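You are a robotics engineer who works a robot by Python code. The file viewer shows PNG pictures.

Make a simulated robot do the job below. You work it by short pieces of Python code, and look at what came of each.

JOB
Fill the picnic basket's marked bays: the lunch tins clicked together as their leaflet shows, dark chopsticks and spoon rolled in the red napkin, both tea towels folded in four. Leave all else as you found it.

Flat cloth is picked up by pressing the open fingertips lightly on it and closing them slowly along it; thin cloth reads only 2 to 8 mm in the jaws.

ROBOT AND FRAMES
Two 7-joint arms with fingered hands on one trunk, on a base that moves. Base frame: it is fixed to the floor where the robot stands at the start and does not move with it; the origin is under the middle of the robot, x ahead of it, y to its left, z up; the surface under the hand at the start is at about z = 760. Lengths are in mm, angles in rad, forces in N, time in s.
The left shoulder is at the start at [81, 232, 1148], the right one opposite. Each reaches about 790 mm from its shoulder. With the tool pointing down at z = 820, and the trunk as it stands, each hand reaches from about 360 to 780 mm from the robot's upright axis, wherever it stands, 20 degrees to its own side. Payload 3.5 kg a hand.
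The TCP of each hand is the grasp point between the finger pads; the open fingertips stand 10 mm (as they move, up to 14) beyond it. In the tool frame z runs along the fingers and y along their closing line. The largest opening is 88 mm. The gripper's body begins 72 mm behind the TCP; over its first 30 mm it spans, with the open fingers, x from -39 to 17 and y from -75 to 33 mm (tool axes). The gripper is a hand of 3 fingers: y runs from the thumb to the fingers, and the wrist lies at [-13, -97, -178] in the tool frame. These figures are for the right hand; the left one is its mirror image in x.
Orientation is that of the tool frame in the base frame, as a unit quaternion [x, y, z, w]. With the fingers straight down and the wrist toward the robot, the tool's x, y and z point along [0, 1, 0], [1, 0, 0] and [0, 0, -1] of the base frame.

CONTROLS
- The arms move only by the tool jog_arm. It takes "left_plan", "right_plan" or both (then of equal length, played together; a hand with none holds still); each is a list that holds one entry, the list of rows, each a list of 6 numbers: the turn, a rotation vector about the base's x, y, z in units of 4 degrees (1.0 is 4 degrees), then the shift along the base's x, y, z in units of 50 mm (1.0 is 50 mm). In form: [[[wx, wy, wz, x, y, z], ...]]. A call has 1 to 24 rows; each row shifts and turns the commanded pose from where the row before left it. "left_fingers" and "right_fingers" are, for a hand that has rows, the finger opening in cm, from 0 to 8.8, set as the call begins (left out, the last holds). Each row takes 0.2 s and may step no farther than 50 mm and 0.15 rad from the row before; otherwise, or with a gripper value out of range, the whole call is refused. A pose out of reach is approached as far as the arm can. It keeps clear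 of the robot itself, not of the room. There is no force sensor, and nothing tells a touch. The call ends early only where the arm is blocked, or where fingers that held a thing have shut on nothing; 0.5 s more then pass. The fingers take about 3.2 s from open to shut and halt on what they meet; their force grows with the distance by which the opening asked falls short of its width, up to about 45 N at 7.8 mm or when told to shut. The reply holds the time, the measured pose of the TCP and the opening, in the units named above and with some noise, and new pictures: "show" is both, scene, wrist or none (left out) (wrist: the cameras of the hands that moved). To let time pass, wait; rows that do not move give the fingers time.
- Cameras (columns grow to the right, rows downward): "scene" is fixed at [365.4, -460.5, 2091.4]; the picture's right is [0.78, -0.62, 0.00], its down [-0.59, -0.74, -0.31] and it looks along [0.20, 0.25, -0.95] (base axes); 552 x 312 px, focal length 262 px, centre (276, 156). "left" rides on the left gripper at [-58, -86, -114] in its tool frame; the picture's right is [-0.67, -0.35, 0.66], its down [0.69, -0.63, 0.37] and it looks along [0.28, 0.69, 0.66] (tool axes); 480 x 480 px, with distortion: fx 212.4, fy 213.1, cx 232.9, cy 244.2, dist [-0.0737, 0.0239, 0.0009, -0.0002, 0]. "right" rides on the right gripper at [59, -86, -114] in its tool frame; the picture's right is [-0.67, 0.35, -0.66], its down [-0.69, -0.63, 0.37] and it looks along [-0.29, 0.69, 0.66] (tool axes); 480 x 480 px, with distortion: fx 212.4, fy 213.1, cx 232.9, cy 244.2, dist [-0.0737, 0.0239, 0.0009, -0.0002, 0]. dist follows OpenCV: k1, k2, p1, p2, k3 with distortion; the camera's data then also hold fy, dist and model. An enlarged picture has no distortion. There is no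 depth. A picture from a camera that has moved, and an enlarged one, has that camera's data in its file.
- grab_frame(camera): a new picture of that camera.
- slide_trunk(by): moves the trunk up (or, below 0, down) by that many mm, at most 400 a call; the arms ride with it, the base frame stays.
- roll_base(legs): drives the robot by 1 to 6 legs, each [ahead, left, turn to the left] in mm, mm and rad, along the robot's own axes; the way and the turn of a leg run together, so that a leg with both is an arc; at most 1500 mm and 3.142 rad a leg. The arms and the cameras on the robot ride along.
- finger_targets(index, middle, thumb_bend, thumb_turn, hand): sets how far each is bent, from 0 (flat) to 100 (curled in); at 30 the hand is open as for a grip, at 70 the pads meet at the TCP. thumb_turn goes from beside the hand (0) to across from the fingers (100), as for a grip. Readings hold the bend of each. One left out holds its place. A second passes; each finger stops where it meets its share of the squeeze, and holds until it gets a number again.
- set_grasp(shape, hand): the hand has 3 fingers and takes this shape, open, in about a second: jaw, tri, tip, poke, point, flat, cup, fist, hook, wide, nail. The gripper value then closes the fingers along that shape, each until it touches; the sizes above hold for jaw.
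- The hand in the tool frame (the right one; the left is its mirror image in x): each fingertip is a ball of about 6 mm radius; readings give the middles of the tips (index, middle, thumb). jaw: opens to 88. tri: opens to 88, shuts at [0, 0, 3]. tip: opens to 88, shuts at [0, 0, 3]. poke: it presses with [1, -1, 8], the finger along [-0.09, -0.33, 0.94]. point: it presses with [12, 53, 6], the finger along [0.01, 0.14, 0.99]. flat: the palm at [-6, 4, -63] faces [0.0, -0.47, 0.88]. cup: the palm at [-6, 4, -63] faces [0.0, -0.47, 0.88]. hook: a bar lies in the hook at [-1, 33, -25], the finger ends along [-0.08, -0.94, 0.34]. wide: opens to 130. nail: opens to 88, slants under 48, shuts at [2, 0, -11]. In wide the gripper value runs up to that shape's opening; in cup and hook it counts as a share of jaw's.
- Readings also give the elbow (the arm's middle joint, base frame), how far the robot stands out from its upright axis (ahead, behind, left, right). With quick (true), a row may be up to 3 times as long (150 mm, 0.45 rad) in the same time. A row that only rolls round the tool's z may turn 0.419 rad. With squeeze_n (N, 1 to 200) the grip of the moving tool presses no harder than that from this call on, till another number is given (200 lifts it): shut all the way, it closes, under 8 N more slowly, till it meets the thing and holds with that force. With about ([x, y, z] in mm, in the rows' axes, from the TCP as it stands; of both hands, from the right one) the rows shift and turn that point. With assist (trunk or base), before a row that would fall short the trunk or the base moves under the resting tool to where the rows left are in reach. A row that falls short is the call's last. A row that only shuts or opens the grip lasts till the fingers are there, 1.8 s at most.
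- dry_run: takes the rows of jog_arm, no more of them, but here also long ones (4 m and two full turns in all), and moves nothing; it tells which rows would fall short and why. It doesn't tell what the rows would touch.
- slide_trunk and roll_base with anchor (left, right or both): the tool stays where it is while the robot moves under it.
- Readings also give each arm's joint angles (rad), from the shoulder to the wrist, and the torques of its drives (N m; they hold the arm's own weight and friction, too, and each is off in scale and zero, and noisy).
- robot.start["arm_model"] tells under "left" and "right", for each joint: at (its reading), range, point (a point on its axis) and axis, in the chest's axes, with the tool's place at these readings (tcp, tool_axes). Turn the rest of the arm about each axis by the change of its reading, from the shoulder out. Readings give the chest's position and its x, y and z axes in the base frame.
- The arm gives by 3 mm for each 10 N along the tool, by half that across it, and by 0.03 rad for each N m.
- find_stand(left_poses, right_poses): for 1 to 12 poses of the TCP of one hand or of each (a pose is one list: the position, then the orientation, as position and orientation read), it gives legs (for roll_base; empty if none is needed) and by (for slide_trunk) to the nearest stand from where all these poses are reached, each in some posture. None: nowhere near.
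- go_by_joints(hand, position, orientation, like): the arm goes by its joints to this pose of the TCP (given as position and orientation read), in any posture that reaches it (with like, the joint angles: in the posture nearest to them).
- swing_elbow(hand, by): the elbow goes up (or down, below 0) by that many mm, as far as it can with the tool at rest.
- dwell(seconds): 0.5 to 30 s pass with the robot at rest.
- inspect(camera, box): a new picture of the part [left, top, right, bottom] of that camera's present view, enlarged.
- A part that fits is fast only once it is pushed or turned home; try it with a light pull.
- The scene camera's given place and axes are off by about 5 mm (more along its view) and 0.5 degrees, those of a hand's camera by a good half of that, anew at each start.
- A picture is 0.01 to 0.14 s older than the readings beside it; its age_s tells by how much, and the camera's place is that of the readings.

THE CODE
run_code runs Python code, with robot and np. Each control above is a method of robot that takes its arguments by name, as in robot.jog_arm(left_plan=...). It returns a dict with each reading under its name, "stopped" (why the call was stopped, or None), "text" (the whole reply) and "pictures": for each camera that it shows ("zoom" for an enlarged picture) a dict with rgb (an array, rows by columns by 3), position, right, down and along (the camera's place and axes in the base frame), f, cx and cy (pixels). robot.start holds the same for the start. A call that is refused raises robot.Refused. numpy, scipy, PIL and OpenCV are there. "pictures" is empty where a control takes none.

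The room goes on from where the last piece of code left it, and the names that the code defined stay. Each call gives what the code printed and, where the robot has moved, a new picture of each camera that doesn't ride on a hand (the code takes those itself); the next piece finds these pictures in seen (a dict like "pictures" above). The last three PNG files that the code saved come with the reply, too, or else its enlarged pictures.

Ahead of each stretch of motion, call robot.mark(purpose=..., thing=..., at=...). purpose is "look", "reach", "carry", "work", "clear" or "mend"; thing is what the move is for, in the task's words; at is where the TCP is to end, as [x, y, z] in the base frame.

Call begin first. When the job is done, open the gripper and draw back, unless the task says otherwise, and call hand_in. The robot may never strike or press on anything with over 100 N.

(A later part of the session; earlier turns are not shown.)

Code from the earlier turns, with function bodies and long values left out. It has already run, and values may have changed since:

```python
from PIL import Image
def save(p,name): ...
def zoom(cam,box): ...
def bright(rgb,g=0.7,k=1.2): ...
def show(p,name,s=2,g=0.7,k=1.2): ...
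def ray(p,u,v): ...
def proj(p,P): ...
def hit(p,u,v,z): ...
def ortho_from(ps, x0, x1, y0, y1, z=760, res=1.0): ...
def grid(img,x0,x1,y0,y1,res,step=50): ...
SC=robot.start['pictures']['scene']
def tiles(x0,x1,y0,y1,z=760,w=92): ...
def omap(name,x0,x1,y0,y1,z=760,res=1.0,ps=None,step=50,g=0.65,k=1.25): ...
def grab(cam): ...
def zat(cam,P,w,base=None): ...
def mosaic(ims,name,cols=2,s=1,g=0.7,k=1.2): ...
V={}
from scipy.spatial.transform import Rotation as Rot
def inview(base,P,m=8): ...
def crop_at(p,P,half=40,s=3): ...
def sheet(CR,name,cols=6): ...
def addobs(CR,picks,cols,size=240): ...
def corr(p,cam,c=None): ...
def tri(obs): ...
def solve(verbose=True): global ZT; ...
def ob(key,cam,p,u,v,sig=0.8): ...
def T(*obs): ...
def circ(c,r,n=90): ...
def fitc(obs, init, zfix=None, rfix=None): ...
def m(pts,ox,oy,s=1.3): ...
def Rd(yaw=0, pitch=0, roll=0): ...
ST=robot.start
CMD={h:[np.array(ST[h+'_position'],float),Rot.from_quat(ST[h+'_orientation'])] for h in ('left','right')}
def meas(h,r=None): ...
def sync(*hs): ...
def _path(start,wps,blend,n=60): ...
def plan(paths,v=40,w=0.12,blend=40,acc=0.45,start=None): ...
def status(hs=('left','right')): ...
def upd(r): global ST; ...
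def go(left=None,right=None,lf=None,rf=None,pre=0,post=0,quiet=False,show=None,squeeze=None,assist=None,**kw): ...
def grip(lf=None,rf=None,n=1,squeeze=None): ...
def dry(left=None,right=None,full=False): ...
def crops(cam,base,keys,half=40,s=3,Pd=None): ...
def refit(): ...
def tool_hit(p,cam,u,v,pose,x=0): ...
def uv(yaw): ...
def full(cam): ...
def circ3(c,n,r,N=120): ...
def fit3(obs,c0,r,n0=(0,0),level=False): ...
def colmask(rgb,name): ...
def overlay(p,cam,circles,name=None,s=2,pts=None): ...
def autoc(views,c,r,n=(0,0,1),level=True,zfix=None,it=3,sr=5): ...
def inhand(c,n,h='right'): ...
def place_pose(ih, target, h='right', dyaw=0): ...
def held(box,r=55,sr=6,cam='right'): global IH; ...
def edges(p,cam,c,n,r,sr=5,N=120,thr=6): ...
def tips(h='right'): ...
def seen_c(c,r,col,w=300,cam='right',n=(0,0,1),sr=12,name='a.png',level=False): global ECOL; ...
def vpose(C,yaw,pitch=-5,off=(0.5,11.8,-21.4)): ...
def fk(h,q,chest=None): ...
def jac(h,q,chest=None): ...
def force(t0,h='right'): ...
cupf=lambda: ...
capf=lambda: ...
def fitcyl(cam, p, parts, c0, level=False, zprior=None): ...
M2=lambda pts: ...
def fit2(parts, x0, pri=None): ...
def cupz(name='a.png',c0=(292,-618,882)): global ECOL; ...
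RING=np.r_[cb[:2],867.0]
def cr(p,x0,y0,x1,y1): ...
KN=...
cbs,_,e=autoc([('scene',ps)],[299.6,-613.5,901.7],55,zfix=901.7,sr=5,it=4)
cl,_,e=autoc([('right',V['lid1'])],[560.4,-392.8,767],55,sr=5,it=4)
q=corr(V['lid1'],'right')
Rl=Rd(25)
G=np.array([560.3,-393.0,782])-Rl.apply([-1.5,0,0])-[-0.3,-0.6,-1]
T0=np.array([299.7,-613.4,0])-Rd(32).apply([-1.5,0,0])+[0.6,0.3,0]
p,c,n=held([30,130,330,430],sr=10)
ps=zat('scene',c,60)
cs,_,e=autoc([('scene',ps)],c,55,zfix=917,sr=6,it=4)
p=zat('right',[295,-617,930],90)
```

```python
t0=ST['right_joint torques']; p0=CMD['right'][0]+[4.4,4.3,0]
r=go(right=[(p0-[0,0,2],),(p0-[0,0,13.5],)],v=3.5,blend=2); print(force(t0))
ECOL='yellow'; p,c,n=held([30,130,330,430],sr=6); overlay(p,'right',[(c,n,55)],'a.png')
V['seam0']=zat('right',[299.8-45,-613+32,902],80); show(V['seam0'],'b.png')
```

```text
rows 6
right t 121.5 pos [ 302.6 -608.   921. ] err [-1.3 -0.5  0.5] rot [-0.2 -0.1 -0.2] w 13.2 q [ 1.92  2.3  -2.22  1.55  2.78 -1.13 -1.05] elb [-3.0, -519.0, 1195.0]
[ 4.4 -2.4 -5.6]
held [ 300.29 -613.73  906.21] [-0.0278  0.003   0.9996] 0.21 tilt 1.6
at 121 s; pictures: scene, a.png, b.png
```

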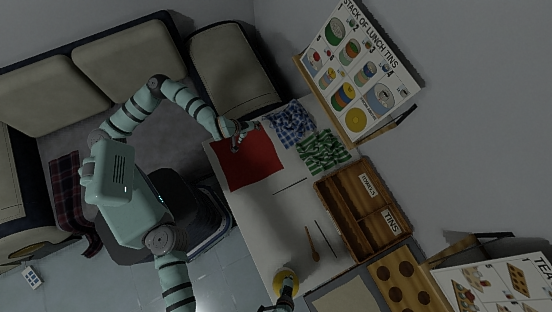

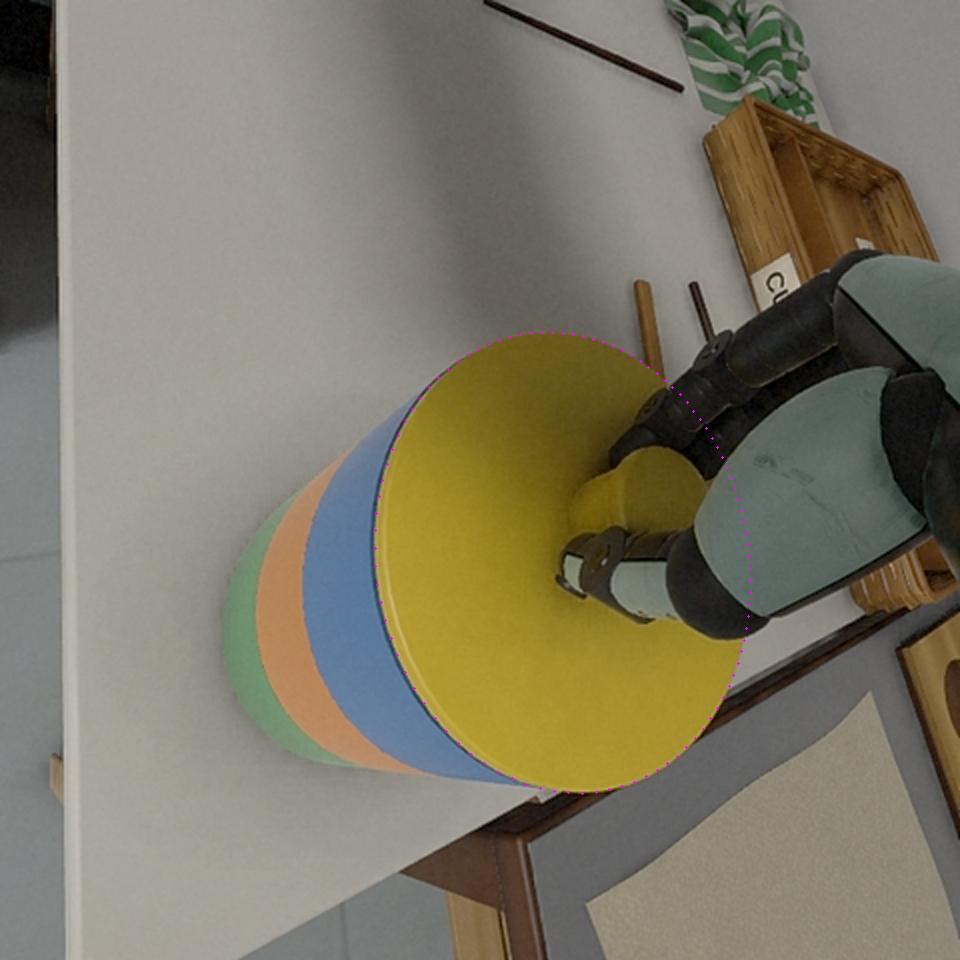

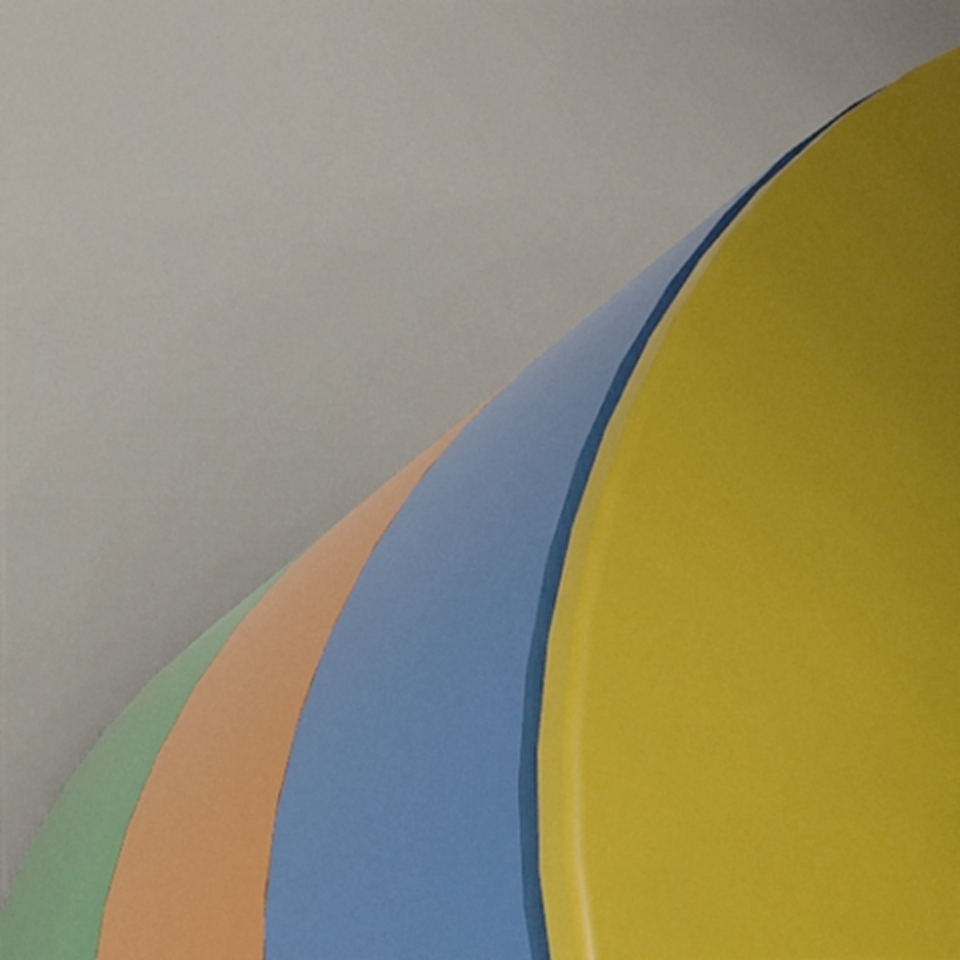

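```python
robot.mark(purpose='work',thing='yellow lid',at=[303,-609,916])
pl=CMD['right'][0].copy()
r=go(right=[(pl+[-0.3,-2.5,-15.5],)],v=3); print(force(t0),tips())
p,c,n=held([30,130,330,430],sr=8); overlay(p,'right',[(c,n,55)],'a.png')
V['seam1']=zat('right',[299.8-45,-613+32,902],80); show(V['seam1'],'b.png')
```

```text
rows 6
right t 123.0 pos [ 302.7 -608.1  918.6] err [-0.9  1.9 13.6] rot [-0.9  0.2 -0.2] w 12.7 q [ 1.92  2.27 -2.25  1.52  2.79 -1.11 -1.08] elb [4.0, -521.0, 1196.0]
[  9.5  -0.7 -44.7] [[ 300.1 -597.8  917.6]
 [ 314.1 -612.9  917.1]
 [ 283.2 -617.3  916.7]]
held [ 300.24 -614.15  904.9 ] [-0.0312  0.0024  0.9995] 0.19 tilt 1.8
at 123 s; pictures: scene, a.png, b.png
```

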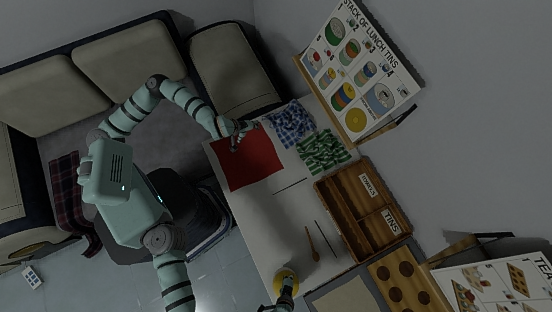

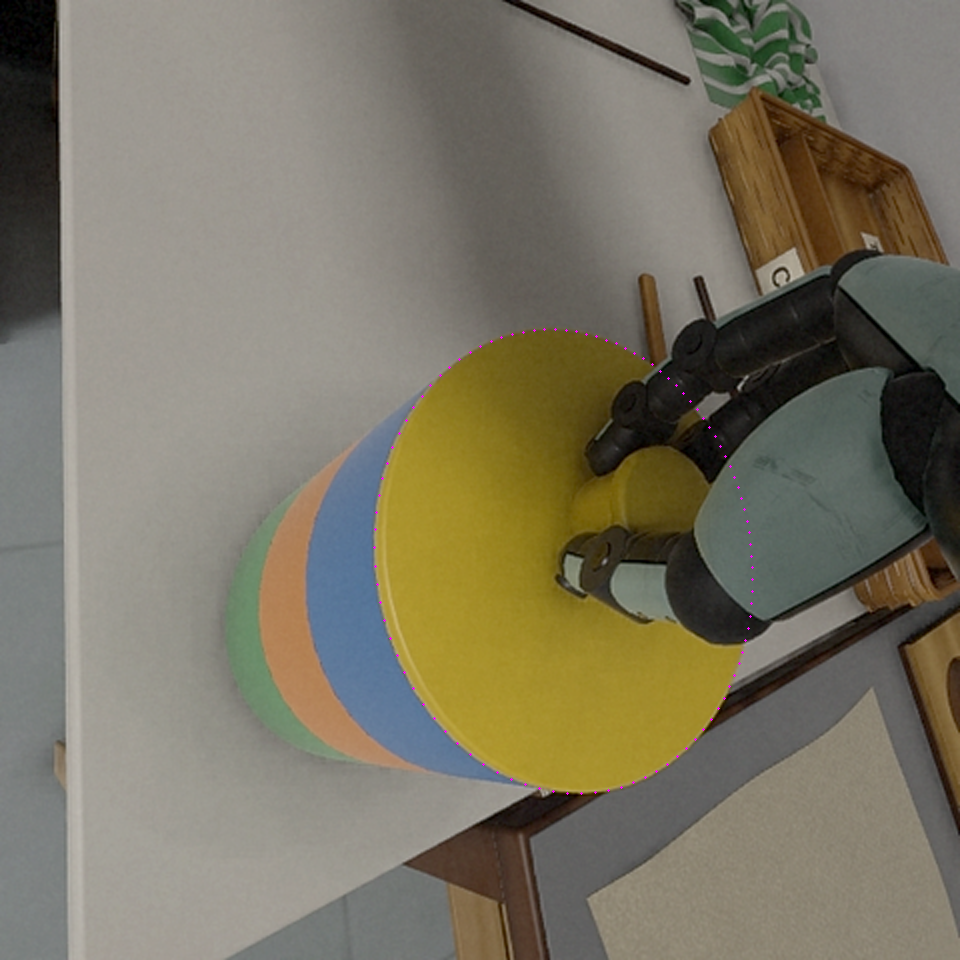

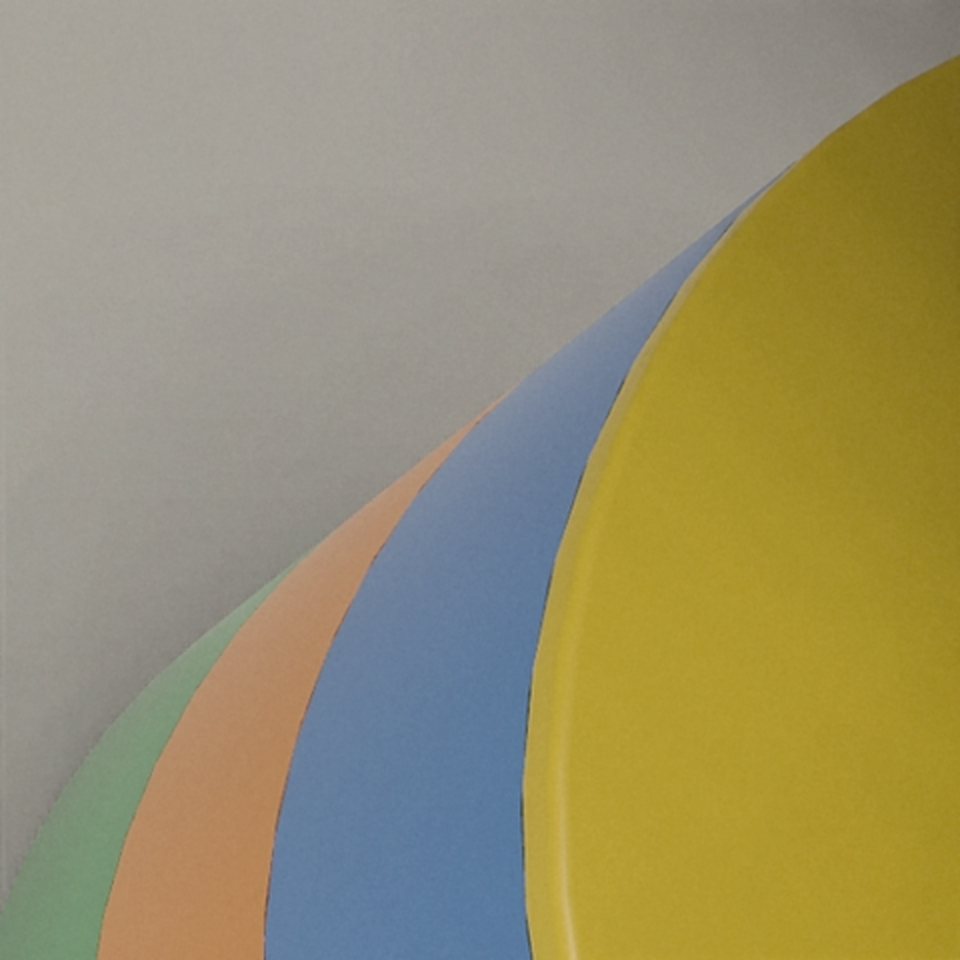

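```python
r=go(right=[(pl+[0,0,-1],)],v=6); print(force(t0),ST['right_fingertips'])
show(zoom('scene',[70,130,270,290]),'a.png',g=0.5,k=1.3)
R3=grab('right'); show(R3,'b.png',g=0.6,k=1.3)
ps=[corr(p,'scene') for p in tiles(600,1030,-860,-330,z=790)]
im=ortho_from(ps,600,1030,-860,-330,z=812,res=0.5); Image.fromarray(grid(bright(im),600,1030,-860,-330,0.5,50)).save('c.png')
print(ST['stands out'],ST['chest position'],ST['trunk travel left (down, up)'])
```

```text
rows 3
right t 124.0 pos [ 303.2 -608.8  919.7] err [-0.7 -1.3  0.2] rot [-0.2 -0.1 -0.2] w 12.0 q [ 1.92  2.29 -2.22  1.55  2.78 -1.12 -1.06] elb [-2.0, -519.0, 1195.0]
[ 3.2  0.1 -4.4] [[11.4, 1.9, 2.4], [-11.2, 9.3, 3.6], [2.0, -20.1, 1.8]]
[610.0, 230.0, 310.0, 730.0] [21.5, -2.1, 1128.8] [-206.0, 248.0]
at 124 s; pictures: scene, a.png, b.png, c.png
```

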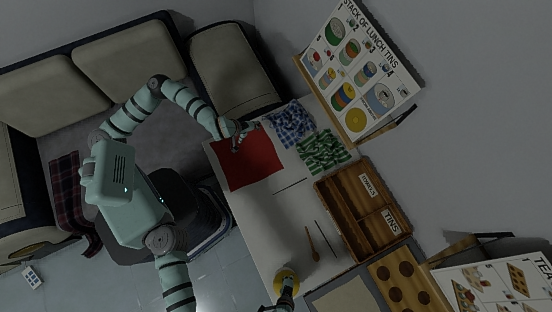

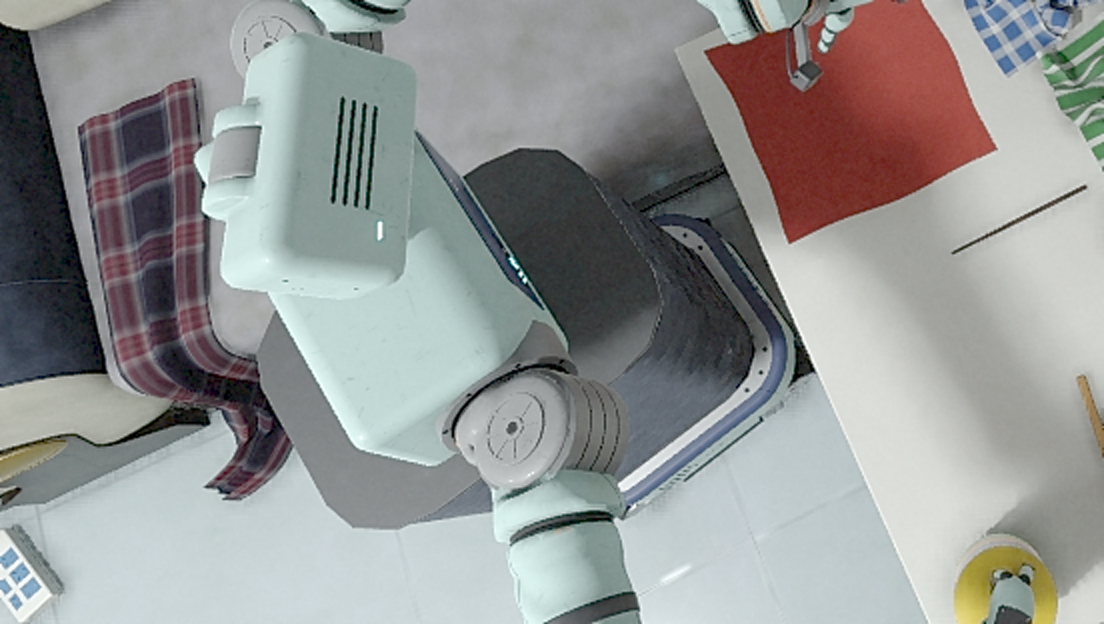

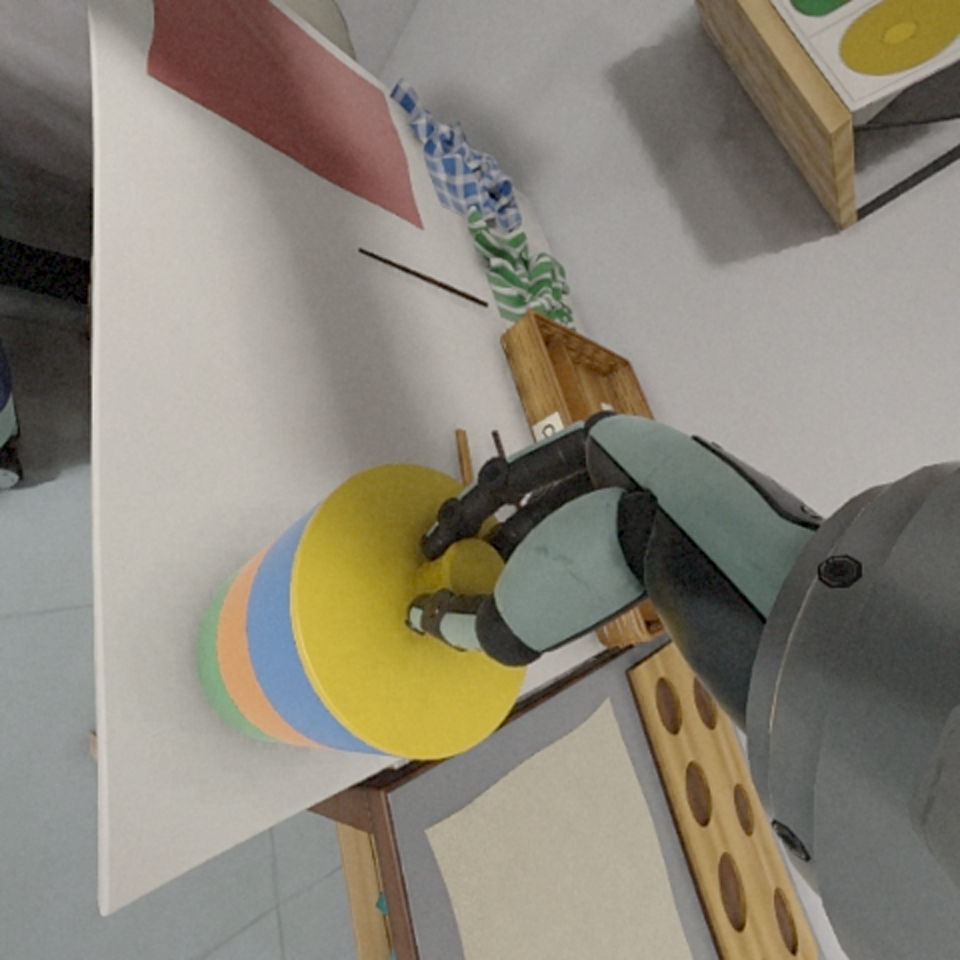

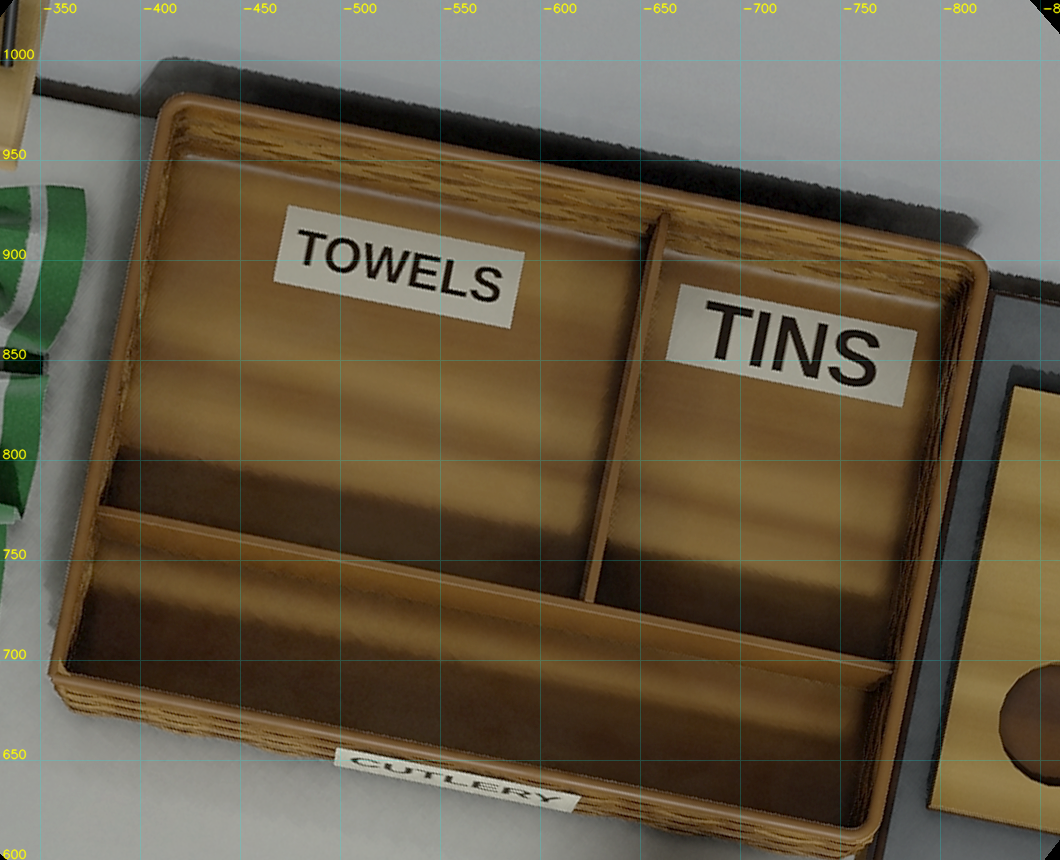

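```python
pz=corr(zoom('scene',[70,130,270,290]),'scene')
poly=[(467,175),(520,149),(560,151),(592,180),(655,275),(662,315),(645,355),(262,365),(275,312),(325,503),(355,526),(400,527)]
for z in (760,800,850,900):
    Pp=np.array([hit(pz,u,v,z)[:2] for u,v in M2(poly)]); print(z,Pp.round().astype(int).tolist())
for z in (150,200,250): print('base',z,np.array([hit(pz,u,v,z)[:2] for u,v in M2([(660,215),(700,218),(790,330),(795,370),(770,405),(630,515)])]).round().astype(int).tolist())
def fs(right=None,left=None):
    a={}
    if right: a['right_poses']=[list(map(float,p))+list(R.as_quat()) for p,R in right]
    if left: a['left_poses']=[list(map(float,p))+list(R.as_quat()) for p,R in left]
    return robot.find_stand(**a)['text'].replace('\n',' ')
for x in (740,770,800,830,860,890,920,950):
    print(x,fs([([x,-232,z],Rd(0)) for z in (922,990)]),'| low',fs([([x,-232,z],Rd(0)) for z in (775,850)]))
```

```text
760 [[51, 213], [125, 201], [166, 166], [179, 105], [177, -54], [156, -102], [112, -131], [-274, 155], [-232, 205], [-287, -41], [-270, -87], [-228, -121]]
800 [[60, 193], [132, 182], [172, 147], [184, 88], [182, -66], [162, -113], [120, -141], [-255, 136], [-214, 185], [-267, -54], [-251, -98], [-210, -131]]
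850 [[72, 168], [141, 157], [180, 124], [192, 67], [189, -81], [170, -127], [129, -153], [-231, 113], [-191, 160], [-243, -69], [-227, -112], [-188, -144]]
900 [[84, 143], [150, 132], [187, 100], [199, 46], [197, -96], [178, -140], [139, -166], [-207, 90], [-169, 135], [-218, -85], [-203, -126], [-166, -157]]
base 150 [[160, 223], [217, 171], [232, -109], [198, -174], [127, -196], [-173, -198]]
base 200 [[165, 206], [221, 155], [236, -118], [203, -181], [133, -203], [-159, -205]]
base 250 [[170, 188], [225, 139], [239, -127], [207, -189], [139, -210], [-145, -211]]
740 legs: [[75.0, 0.0, 0.0]] by: -100.0 | low legs: [[75.0, 0.0, 0.0]] by: -100.0
770 legs: [[75.0, -75.0, 0.0], [0.0, 0.0, 0.262]] by: 0.0 | low legs: [[75.0, 0.0, 0.0]] by: -100.0
800 legs: [[75.0, -75.0, 0.0], [0.0, 0.0, 0.262]] by: -100.0 | low legs: [[75.0, 0.0, 0.0]] by: -200.0
830 legs: [[150.0, -75.0, 0.0], [0.0, 0.0, 0.262]] by: -100.0 | low legs: [[150.0, -75.0, 0.0], [0.0, 0.0, 0.262]] by: -100.0
860 legs: [[150.0, -75.0, 0.0], [0.0, 0.0, 0.262]] by: -100.0 | low legs: [[150.0, -75.0, 0.0], [0.0, 0.0, 0.262]] by: -100.0
890 legs: [[150.0, -75.0, 0.0], [0.0, 0.0, 0.262]] by: -100.0 | low legs: [[150.0, -75.0, 0.0], [0.0, 0.0, 0.262]] by: -100.0
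920 legs: [[150.0, -75.0, 0.0], [0.0, 0.0, 0.524]] by: -100.0 | low legs: [[150.0, -75.0, 0.0], [0.0, 0.0, 0.524]] by: -100.0
950 legs: [[150.0, -75.0, 0.0], [0.0, 0.0, 0.524]] by: -100.0 | low legs: [[150.0, -75.0, 0.0], [0.0, 0.0, 0.524]] by: -100.0
at 124 s; pictures: scene, 349_zoom.png
```

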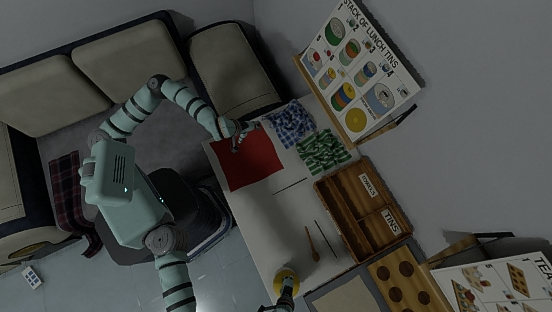

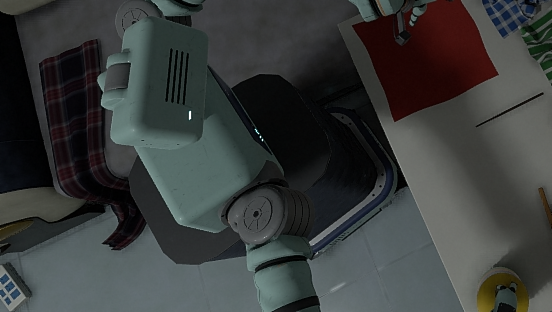

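```python
V['u1']=zoom('right',[0,60,100,260]); V['u2']=zoom('right',[10,320,130,470]); V['u3']=zoom('scene',[175,165,245,250])
mosaic([V['u1'],V['u2'],V['u3']],'a.png',cols=3,g=0.45,k=1.4)
TH=np.radians(-11.2); U=np.array([np.cos(TH),np.sin(TH),0]); Vv=np.array([-np.sin(TH),np.cos(TH),0]); Z=np.array([0,0,1.0])
def W(u,v,z=0): return u*U+v*Vv+z*Z
def UV(p): return np.array([p[0]*U[0]+p[1]*U[1],p[0]*Vv[0]+p[1]*Vv[1]]).round(1)
q=corr(R3,'right'); print('edge',[UV(hit(q,u/2,v/2,758.5)) for u,v in ((93,100),(93,400),(100,700),(105,912))])
def asif(stand,p,R):
    # pose seen from the present stand as it would be from 'stand' (x,y,heading)
    x,y,h=ST['robot x, y, heading']; A=Rot.from_euler('z',h)*Rot.from_euler('z',stand[2]).inv()
    return A.apply(np.array(p,float)-[stand[0],stand[1],0])+[x,y,0],A*R
BAY=np.array([803,-718,924.]); print(UV(BAY))
for ub,vb,h in ((80,-270,30),(80,-300,30),(80,-300,35),(80,-270,38),(70,-300,40)):
    S=np.r_[W(ub,vb)[:2],np.radians(h-11.2)]
    w=[([340,-480,997],Rd(20)),asif(S,BAY+[0,0,72],Rd(-18)),asif(S,BAY,Rd(-18))]
    print(ub,vb,h,S.round(2)); dry(right=w)
```

```text
edge [array([ 319.8, -127.7]), array([ 320.3, -387.8]), array([ 321.2, -550.2]), array([ 321.9, -633.7])]
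[ 927.2 -548.4]
80 -270 30 [  26.03 -280.4     0.33]
every row is in reach
right fingertips at the last pose, as now bent (base frame): [[599.0, -661.0, 921.0], [592.0, -682.0, 920.0], [577.0, -654.0, 921.0]]
80 -300 30 [  20.21 -309.83    0.33]
every row is in reach
right fingertips at the last pose, as now bent (base frame): [[614.0, -635.0, 921.0], [607.0, -656.0, 920.0], [592.0, -628.0, 921.0]]
80 -300 35 [  20.21 -309.83    0.42]
every row is in reach
right fingertips at the last pose, as now bent (base frame): [[557.0, -686.0, 921.0], [548.0, -707.0, 920.0], [535.0, -678.0, 921.0]]
80 -270 38 [  26.03 -280.4     0.47]
every row is in reach
right fingertips at the last pose, as now bent (base frame): [[502.0, -738.0, 921.0], [492.0, -758.0, 920.0], [480.0, -728.0, 921.0]]
70 -300 40 [  10.4  -307.88    0.5 ]
every row is in reach
right fingertips at the last pose, as now bent (base frame): [[503.0, -739.0, 921.0], [492.0, -758.0, 920.0], [482.0, -728.0, 921.0]]
at 124 s; pictures: scene, a.png
```

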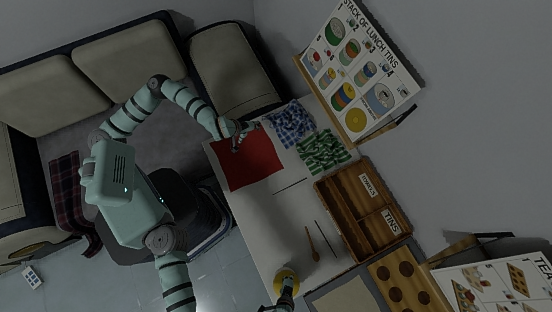

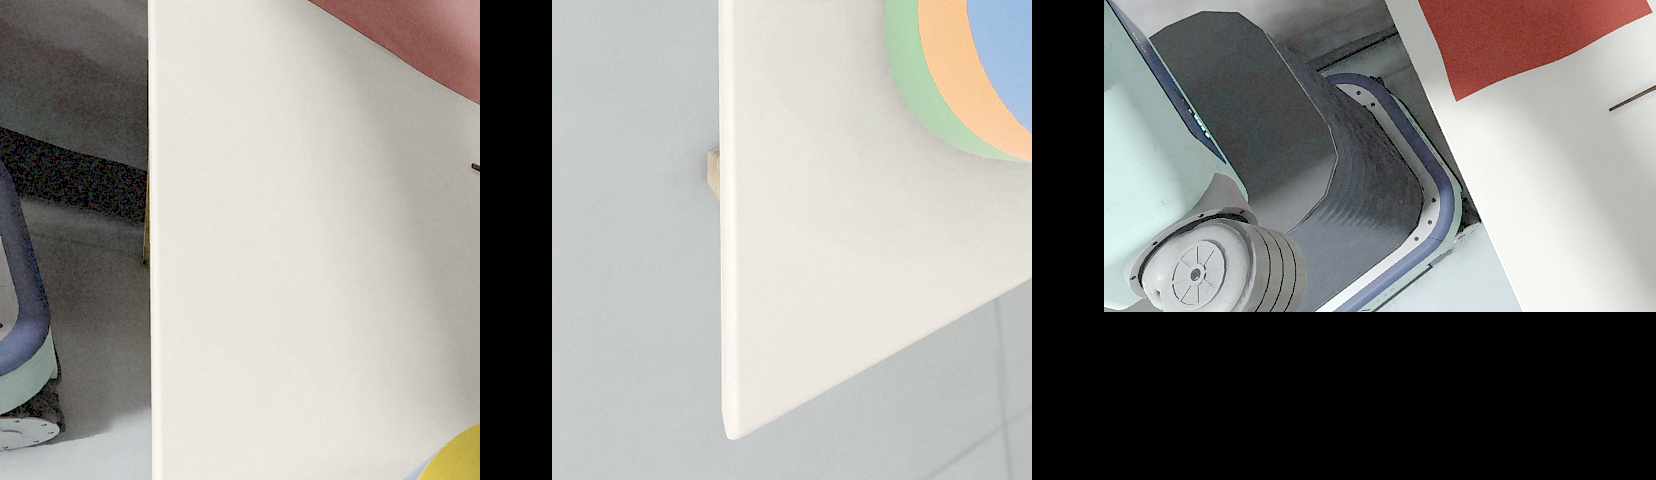

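```python
q=corr(V['u3'],'scene')
for z in (50,100): print('wheel',z,[hit(q,u-1104,v,z)[:2].round() for u,v in ((1478,222),(1466,200),(1462,232),(1385,78))])
q=corr(V['u1'],'right')
for z in (0,50,100): print('wheel r',z,[hit(q,u,v,z)[:2].round() for u,v in ((64,425),(50,445),(57,385))])
print('legs',UV(hit(corr(V['u2'],'right'),707-552,165,0)),UV(hit(q,144,262,0)),q['position'],UV(q['position']))
for x in (750,770,790,820,850,880):
    print(x,end=' '); r=robot.dry_run(right_plan=[[np.r_[np.degrees((Rd(10)*CMD['right'][1].inv()).as_rotvec())/4,(np.array([500,-400,990])-CMD['right'][0])/50].tolist(),np.r_[0,0,-2.5,(np.array([x,-240,924])-[500,-400,990])/50].tolist()]]); print(r['text'].split('right fingertips')[0])
```

```text
wheel 50 [array([ 213., -184.]), array([ 219., -133.]), array([ 176., -180.]), array([229., 183.])]
wheel 100 [array([ 217., -191.]), array([ 223., -141.]), array([ 181., -187.]), array([233., 168.])]
wheel r 0 [array([ 220., -160.]), array([ 200., -190.]), array([224., -90.])]
wheel r 50 [array([ 219., -181.]), array([ 200., -210.]), array([ 223., -115.])]
wheel r 100 [array([ 217., -202.]), array([ 200., -230.]), array([ 221., -140.])]
legs [ 337.7 -605.1] [338.9 223.7] [ 196.24809045 -601.71740242 1035.2888265 ] [ 309.4 -552.1]
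750 every row is in reach

770 every row is in reach

790 right hand would fall short: row 2 (row 2: the arm is stretched; short by 25.0 mm and 0.017 rad; the last pose is in reach with the trunk moved by -50.0 mm; with assist the robot looks for a place from which the rows are in reach)

820 right hand would fall short: row 2 (row 2: the arm is stretched; short by 60.0 mm and 0.017 rad; the last pose is in reach with the trunk moved by -150.0 mm; with assist the robot looks for a place from which the rows are in reach)

850 right hand would fall short: row 2 (row 2: the arm is stretched; short by 94.0 mm and 0.035 rad; no clear posture reaches the last pose from here; it does with the base 100.0 mm ahead and 0.0 to the left and the trunk moved by -150.0; with assist the robot looks for a place from which the rows are in reach)

880 right hand would fall short: row 2 (row 2: the arm is stretched; short by 127.0 mm and 0.052 rad; no clear posture reaches the last pose from here; it does with the base 100.0 mm ahead and 0.0 to the left and the trunk moved by -150.0; with assist the robot looks for a place from which the rows are in reach)
at 124 s; pictures: scene
```

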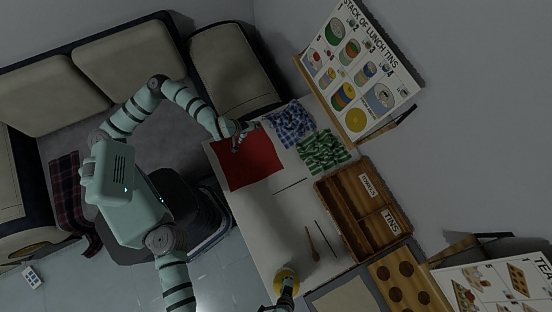

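```python
print('blanket',[hit(pz,u,v,5)[:2].round() for u,v in M2([(290,450),(240,498),(260,360)])], 'remote',hit(corr(SC,'scene'),42,283,5).round())
robot.mark(purpose='work',thing='stack of lunch tins',at=[303,-609,929])
r=go(right=[(pl+[0,0,10],)],v=2.5); print(force(t0),ST['right_fingertips'])
p,c,n=held([30,130,330,430],sr=8); overlay(p,'right',[(c,n,55),(c-146*Z,[0,0,1],55)],'a.png')
```

```text
blanket [array([-666.,  324.]), array([-780.,  303.]), array([-636.,  514.])] remote [-1126.   357.     5.]
rows 5
right t 125.5 pos [ 304.1 -608.3  929.9] err [ 0.2 -0.8 -0.6] rot [-0.2 -0.1 -0.2] w 3.6 q [ 1.9   2.3  -2.17  1.56  2.77 -1.15 -1.02] elb [-5.0, -518.0, 1197.0]
[-1.  -0.2  0.3] [[3.7, -0.5, 2.1], [-9.2, 0.8, 1.8], [0.6, -8.7, 0.7]]
held [ 301.26 -633.21  904.53] [-0.0181  0.0183  0.9997] 0.22 tilt 1.4
at 125 s; pictures: scene, a.png
```

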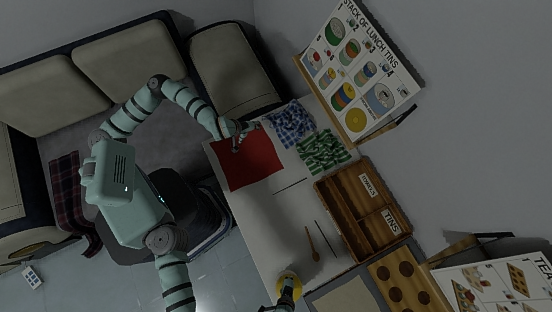

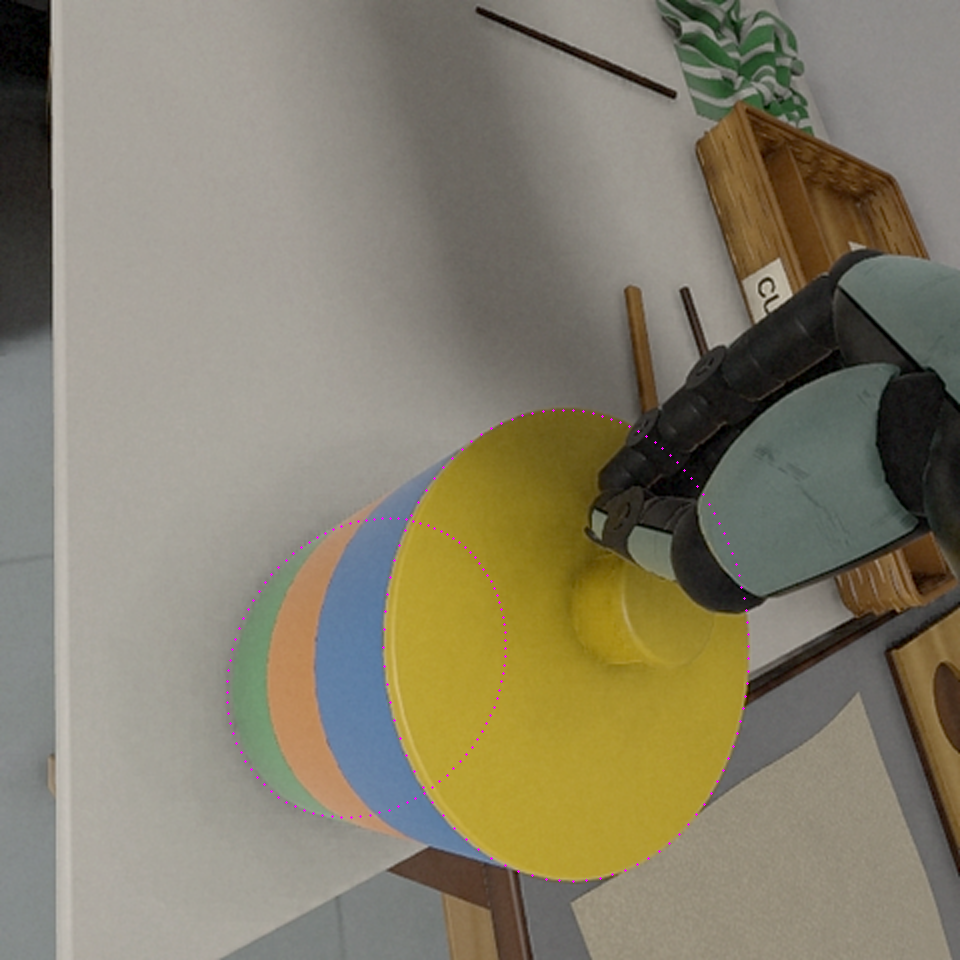

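```python
robot.mark(purpose='mend',thing='stack of lunch tins',at=[301,-632,921])
ECOL='yellow'; ps=zat('scene',c,60); cs,_,e=autoc([('scene',ps)],c,55,zfix=904.3,sr=6,it=4); print(cs,e)
K=(np.array([c[0],c[1],0])+np.array([cs[0],cs[1]+0.7,0]))/2
Rk=Rd(28); T0=K-Rk.apply([-1.5,0,0])+[0.3,0.8,0]
p0=CMD['right'][0]
r=go(right=[(p0+[0,0,14],)],v=8)
r=go(right=[(T0+[0,0,944],Rk)],rf=52,v=4.5,squeeze=15,post=1); print(tips(),ST['right_fingertips'])
p=zat('right',K+[0,0,925],100); overlay(p,'right',[(K+[0,0,929],[0,0,1],15.2)],'a.png')
```

```text
[ 301.94 -632.41  904.3 ] 0.2
STOPPED: stopped in row 1 (right hand): the held thing left the tool; the commanded pose is now the measured one
t: 126.0
left_position: [542.6, -56.1, 1078.9]
left_orientation: [0.708, 0.706, 0.003, -0.002]
left_grip_width: 87.6
left_shape: jaw
left_bend: [30.0, 30.0, 30.0, 97.0]
left_fingertips: [[-5.0, 49.2, 2.3], [9.2, 49.8, 3.3], [-0.5, -50.2, 1.1]]
left_joint angles: [2.037, 0.546, -1.367, 1.511, 1.822, -1.763, 1.974]
left_joint torques: [15.14, 3.24, 6.83, -0.98, -0.38, 0.03, -0.28]
left_elbow: [365.0, 235.0, 1250.0]
right_position: [303.6, -607.5, 933.3]
right_orientation: [0.485, 0.875, -0.001, 0.002]
right_grip_width: 0.0
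right_shape: wide
right_bend: [72.0, 73.0, 65.0, 100.0]
right_fingertips:
right t 126.0 pos [ 303.6 -607.5  933.3] err [0. 0. 0.] rot [0. 0. 0.] w 0.0 q [ 1.89  2.31 -2.16  1.56  2.77 -1.16 -1.01] elb [-6.0, -517.0, 1198.0]
rows 7
right t 127.7 pos [ 301.1 -630.2  944.1] err [-0.1  0.1  0.1] rot [ 0.2  0.  -0. ] w 51.8 q [ 1.88  2.29 -2.14  1.48  2.8  -1.2  -0.98] elb [-3.0, -518.0, 1200.0]
[[ 327.1 -611.4  941.3]
 [ 334.4 -623.9  940.3]
 [ 272.  -645.9  941.8]] [[4.4, 31.8, 2.8], [-10.1, 32.3, 3.8], [-0.2, -33.1, 2.3]]
at 128 s; pictures: scene, a.png
```

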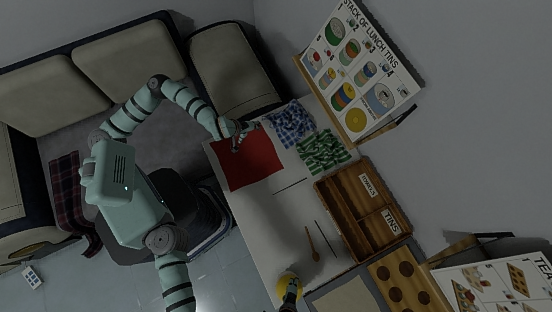

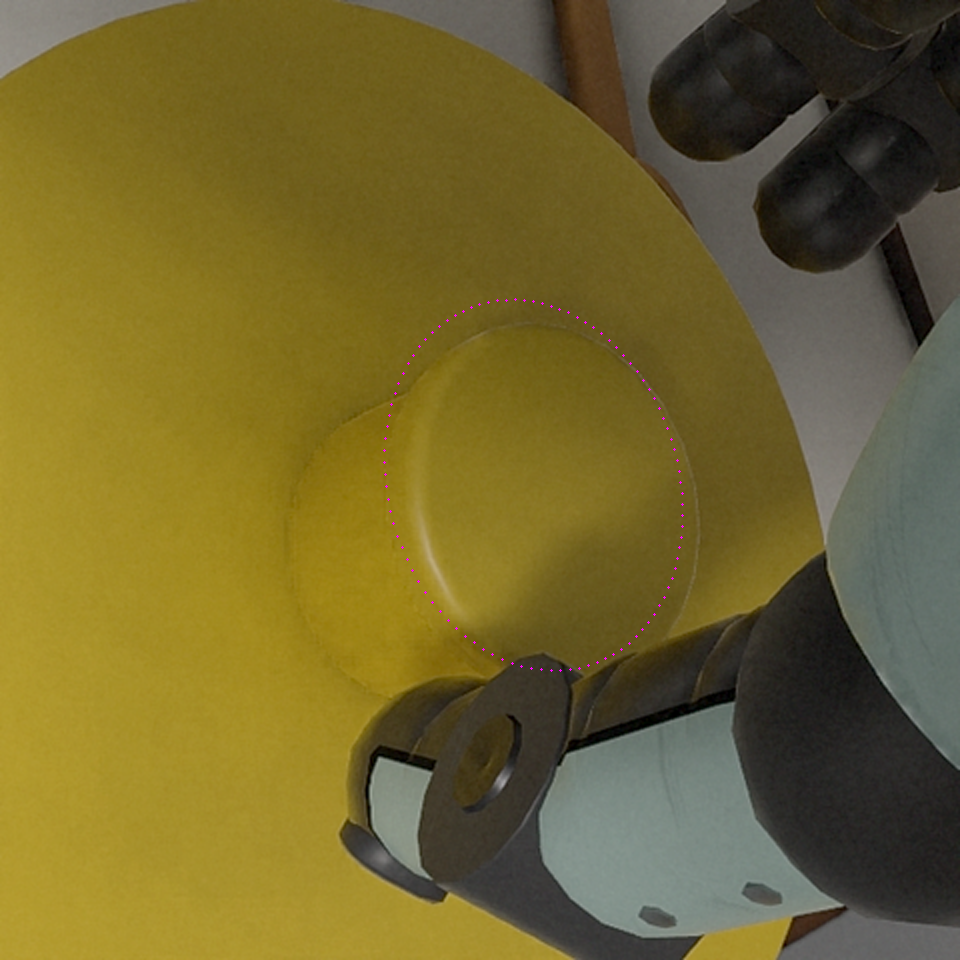

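```python
class Halt(Exception): pass
_go=go
def go(*a,ok=False,**k):
    r=_go(*a,**k)
    if r.get('stopped') and not ok: raise Halt(r['stopped'])
    return r
c,n=seen_c(K+[0,-2,904.5],55,'yellow',w=260,sr=6,name=None,level=True)
ps=zat('scene',c,60); cs,_,e=autoc([('scene',ps)],c,55,zfix=904.3,sr=6,it=4); print(cs,e)
K=(np.array([c[0],c[1],0])+np.array([cs[0],cs[1]+0.7,0]))/2
T0=K-Rk.apply([-1.8,-2,0]); print(T0)
r=go(right=[(T0+[0,0,932],),(T0+[0,0,920.5],)],v=8)
r=grip(rf=0,n=8,squeeze=15); t0=ST['right_joint torques']
robot.mark(purpose='work',thing='stack of lunch tins',at=(T0+[0,0,930]).round().tolist())
r=go(right=[(T0+[0,0,931],)],v=2.5,post=3); print(force(t0),ST['right_fingertips'])
IH=inhand(c+[0,0,10],Z)
p,c,n=held([30,130,330,430],sr=10); overlay(p,'right',[(c,n,55),(c-138*n,n,55)],'a.png')
```

```text
yellow [ 300.89 -634.35  905.62] [-0.  0.  1.] 0.44 tilt 0.0
[ 301.17 -635.06  904.3 ] 0.2
[ 301.95084637 -631.82675121    0.        ]
rows 4
right t 128.9 pos [ 301.3 -631.9  920.6] err [-0.7 -0.1  0.1] rot [ 0.2  0.  -0. ] w 51.8 q [ 1.92  2.27 -2.25  1.46  2.83 -1.13 -1.07] elb [5.0, -521.0, 1196.0]
right t 132.2 pos [ 301.3 -631.9  920.6] err [-0.7 -0.1  0.1] rot [ 0.1  0.2 -0. ] w 18.8 q [ 1.92  2.27 -2.25  1.46  2.83 -1.13 -1.06] elb [5.0, -521.0, 1196.0]
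  tips [[6.9, 11.3, 2.9], [-8.0, 13.0, 3.7], [1.1, -20.5, 2.1]] bend [65.0, 64.0, 58.0, 100.0]
rows 8
right t 134.0 pos [ 301.8 -632.1  930.7] err [-0.2 -0.3 -0.3] rot [ 0.2  0.1 -0. ] w 17.8 q [ 1.9   2.28 -2.2   1.46  2.82 -1.16 -1.03] elb [1.0, -520.0, 1198.0]
[-2.4 -0.1  9.3] [[4.3, 12.9, 3.4], [-8.0, 13.0, 3.7], [1.2, -19.4, 1.5]]
held [ 302.1  -634.76  914.04] [-0.0235 -0.0117  0.9997] 0.19 tilt 1.4
at 134 s; pictures: scene, a.png
```

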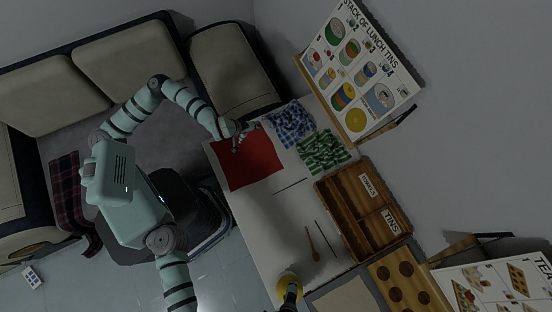

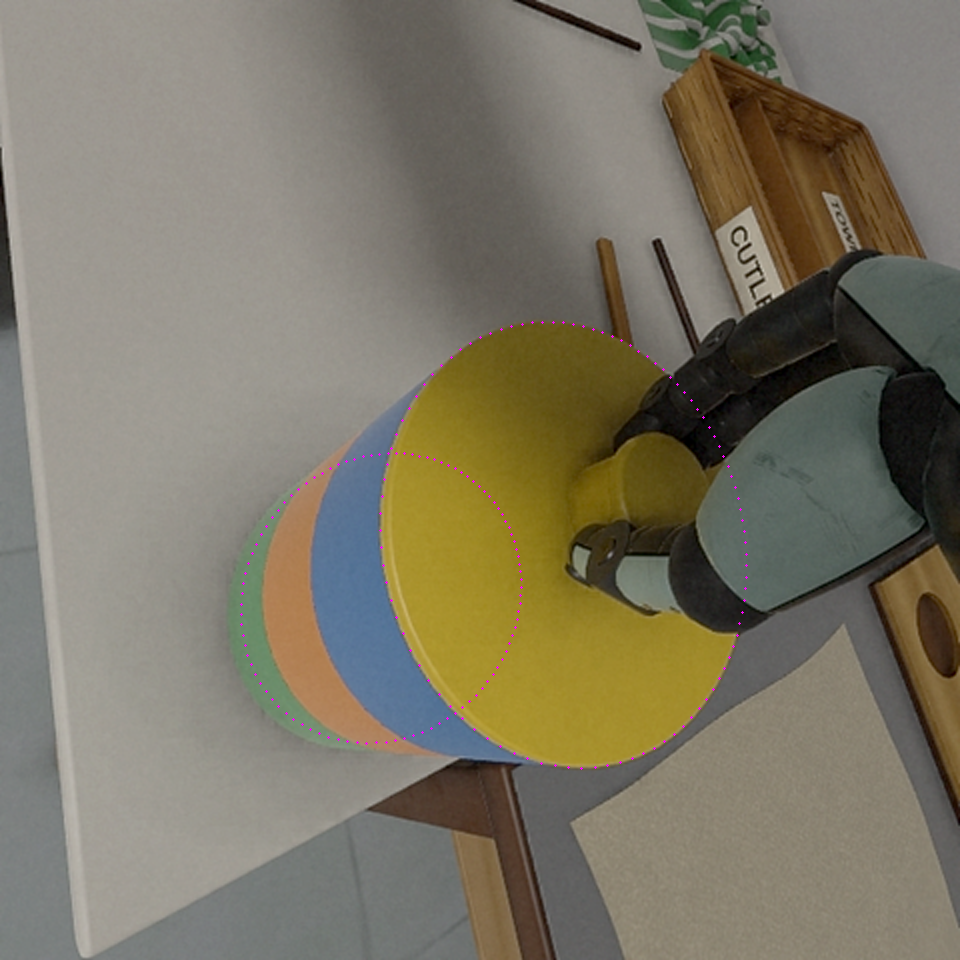

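```python
S1=np.r_[W(50,-310)[:2],np.radians(36-11.2)]; print(S1)
BAY=W(915,-549,926); print(BAY)
for y1,y2 in ((20,-12),(10,-15),(20,0)):
    w=[([345,-510,953],Rd(y1)),asif(S1,W(680,-535,1000),Rd(y2+20)),asif(S1,BAY+[0,0,74],Rd(y2)),asif(S1,BAY,Rd(y2))]
    print(y1,y2,[x[0].round() for x in w[1:]]); dry(right=w)
```

```text
[ -11.16489111 -313.80781572    0.43284165]
[ 790.93930832 -716.26881165  926.        ]
20 -12 [array([ 376., -554., 1000.]), array([ 557., -704., 1000.]), array([ 557., -704.,  926.])]
every row is in reach
right fingertips at the last pose, as now bent (base frame): [[569.0, -708.0, 923.0], [562.0, -719.0, 923.0], [542.0, -692.0, 924.0]]
10 -15 [array([ 376., -554., 1000.]), array([ 557., -704., 1000.]), array([ 557., -704.,  926.])]
every row is in reach
right fingertips at the last pose, as now bent (base frame): [[568.0, -709.0, 923.0], [561.0, -719.0, 923.0], [543.0, -691.0, 924.0]]
20 0 [array([ 376., -554., 1000.]), array([ 557., -704., 1000.]), array([ 557., -704.,  926.])]
every row is in reach
right fingertips at the last pose, as now bent (base frame): [[569.0, -705.0, 923.0], [565.0, -718.0, 923.0], [540.0, -695.0, 924.0]]
at 135 s; pictures: scene
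```

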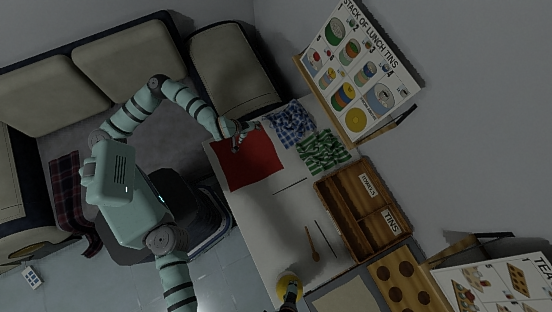

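```python
def roll_to(S):
    x,y,h=ST['robot x, y, heading']; th=S[2]-h; d=Rot.from_euler('z',-h-th/2).apply([S[0]-x,S[1]-y,0])*(1 if abs(th)<1e-6 else (th/2)/np.sin(th/2))
    before={k:(meas(k),[CMD[k][0].copy(),CMD[k][1]]) for k in CMD}
    r=upd(robot.roll_base(legs=[[float(d[0]),float(d[1]),float(th)]])); sync()
    print('base',r['robot x, y, heading'],UV(r['robot x, y, heading']),'wanted',S.round(3)); status(); return r
robot.mark(purpose='carry',thing='stack of lunch tins',at=BAY.round().tolist())
r=go(right=[([308,-615,948],Rd(27)),([345,-510,953],Rd(20))],v=[12,20],acc=0.1,blend=15); print(ST['right_fingertips'])
r=roll_to(S1); print(ST['right_fingertips'])
ECOL='yellow'; p,c,n=held([30,130,330,430],sr=10); overlay(p,'right',[(c,n,55),(c-138*n,n,55)],'a.png')
```

```text
rows 12
right t 137.2 pos [ 344.9 -510.   953.2] err [-0.1  0.   0.2] rot [0.1 0.1 0.4] w 18.1 q [ 1.64  2.33 -1.85  2.01  2.36 -0.77 -0.46] elb [-14.0, -508.0, 1226.0]
[[4.3, 11.8, 3.7], [-9.9, 12.6, 2.9], [-0.5, -18.7, 2.3]]
base [-7.2, -316.2, 0.444] [  54.4 -311.6] wanted [ -11.165 -313.808    0.433]
left t 139.9 pos [ 507.  -136.7 1078.8] err [0. 0. 0.] rot [0. 0. 0.] w 87.6 q [ 2.04  0.55 -1.37  1.51  1.82 -1.76  1.97] elb [221.0, 52.0, 1251.0]
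right t 139.9 pos [ 522.7 -630.8  952.3] err [0. 0. 0.] rot [0. 0. 0.] w 18.2 q [ 1.63  2.33 -1.85  2.01  2.36 -0.76 -0.45] elb [198.0, -782.0, 1227.0]
[[4.3, 11.8, 3.7], [-9.9, 12.6, 2.9], [-0.5, -18.7, 2.3]]
held [ 523.74 -632.41  936.82] [-0.0348  0.0052  0.9994] 0.17 tilt 2.0
at 140 s; pictures: scene, a.png
```

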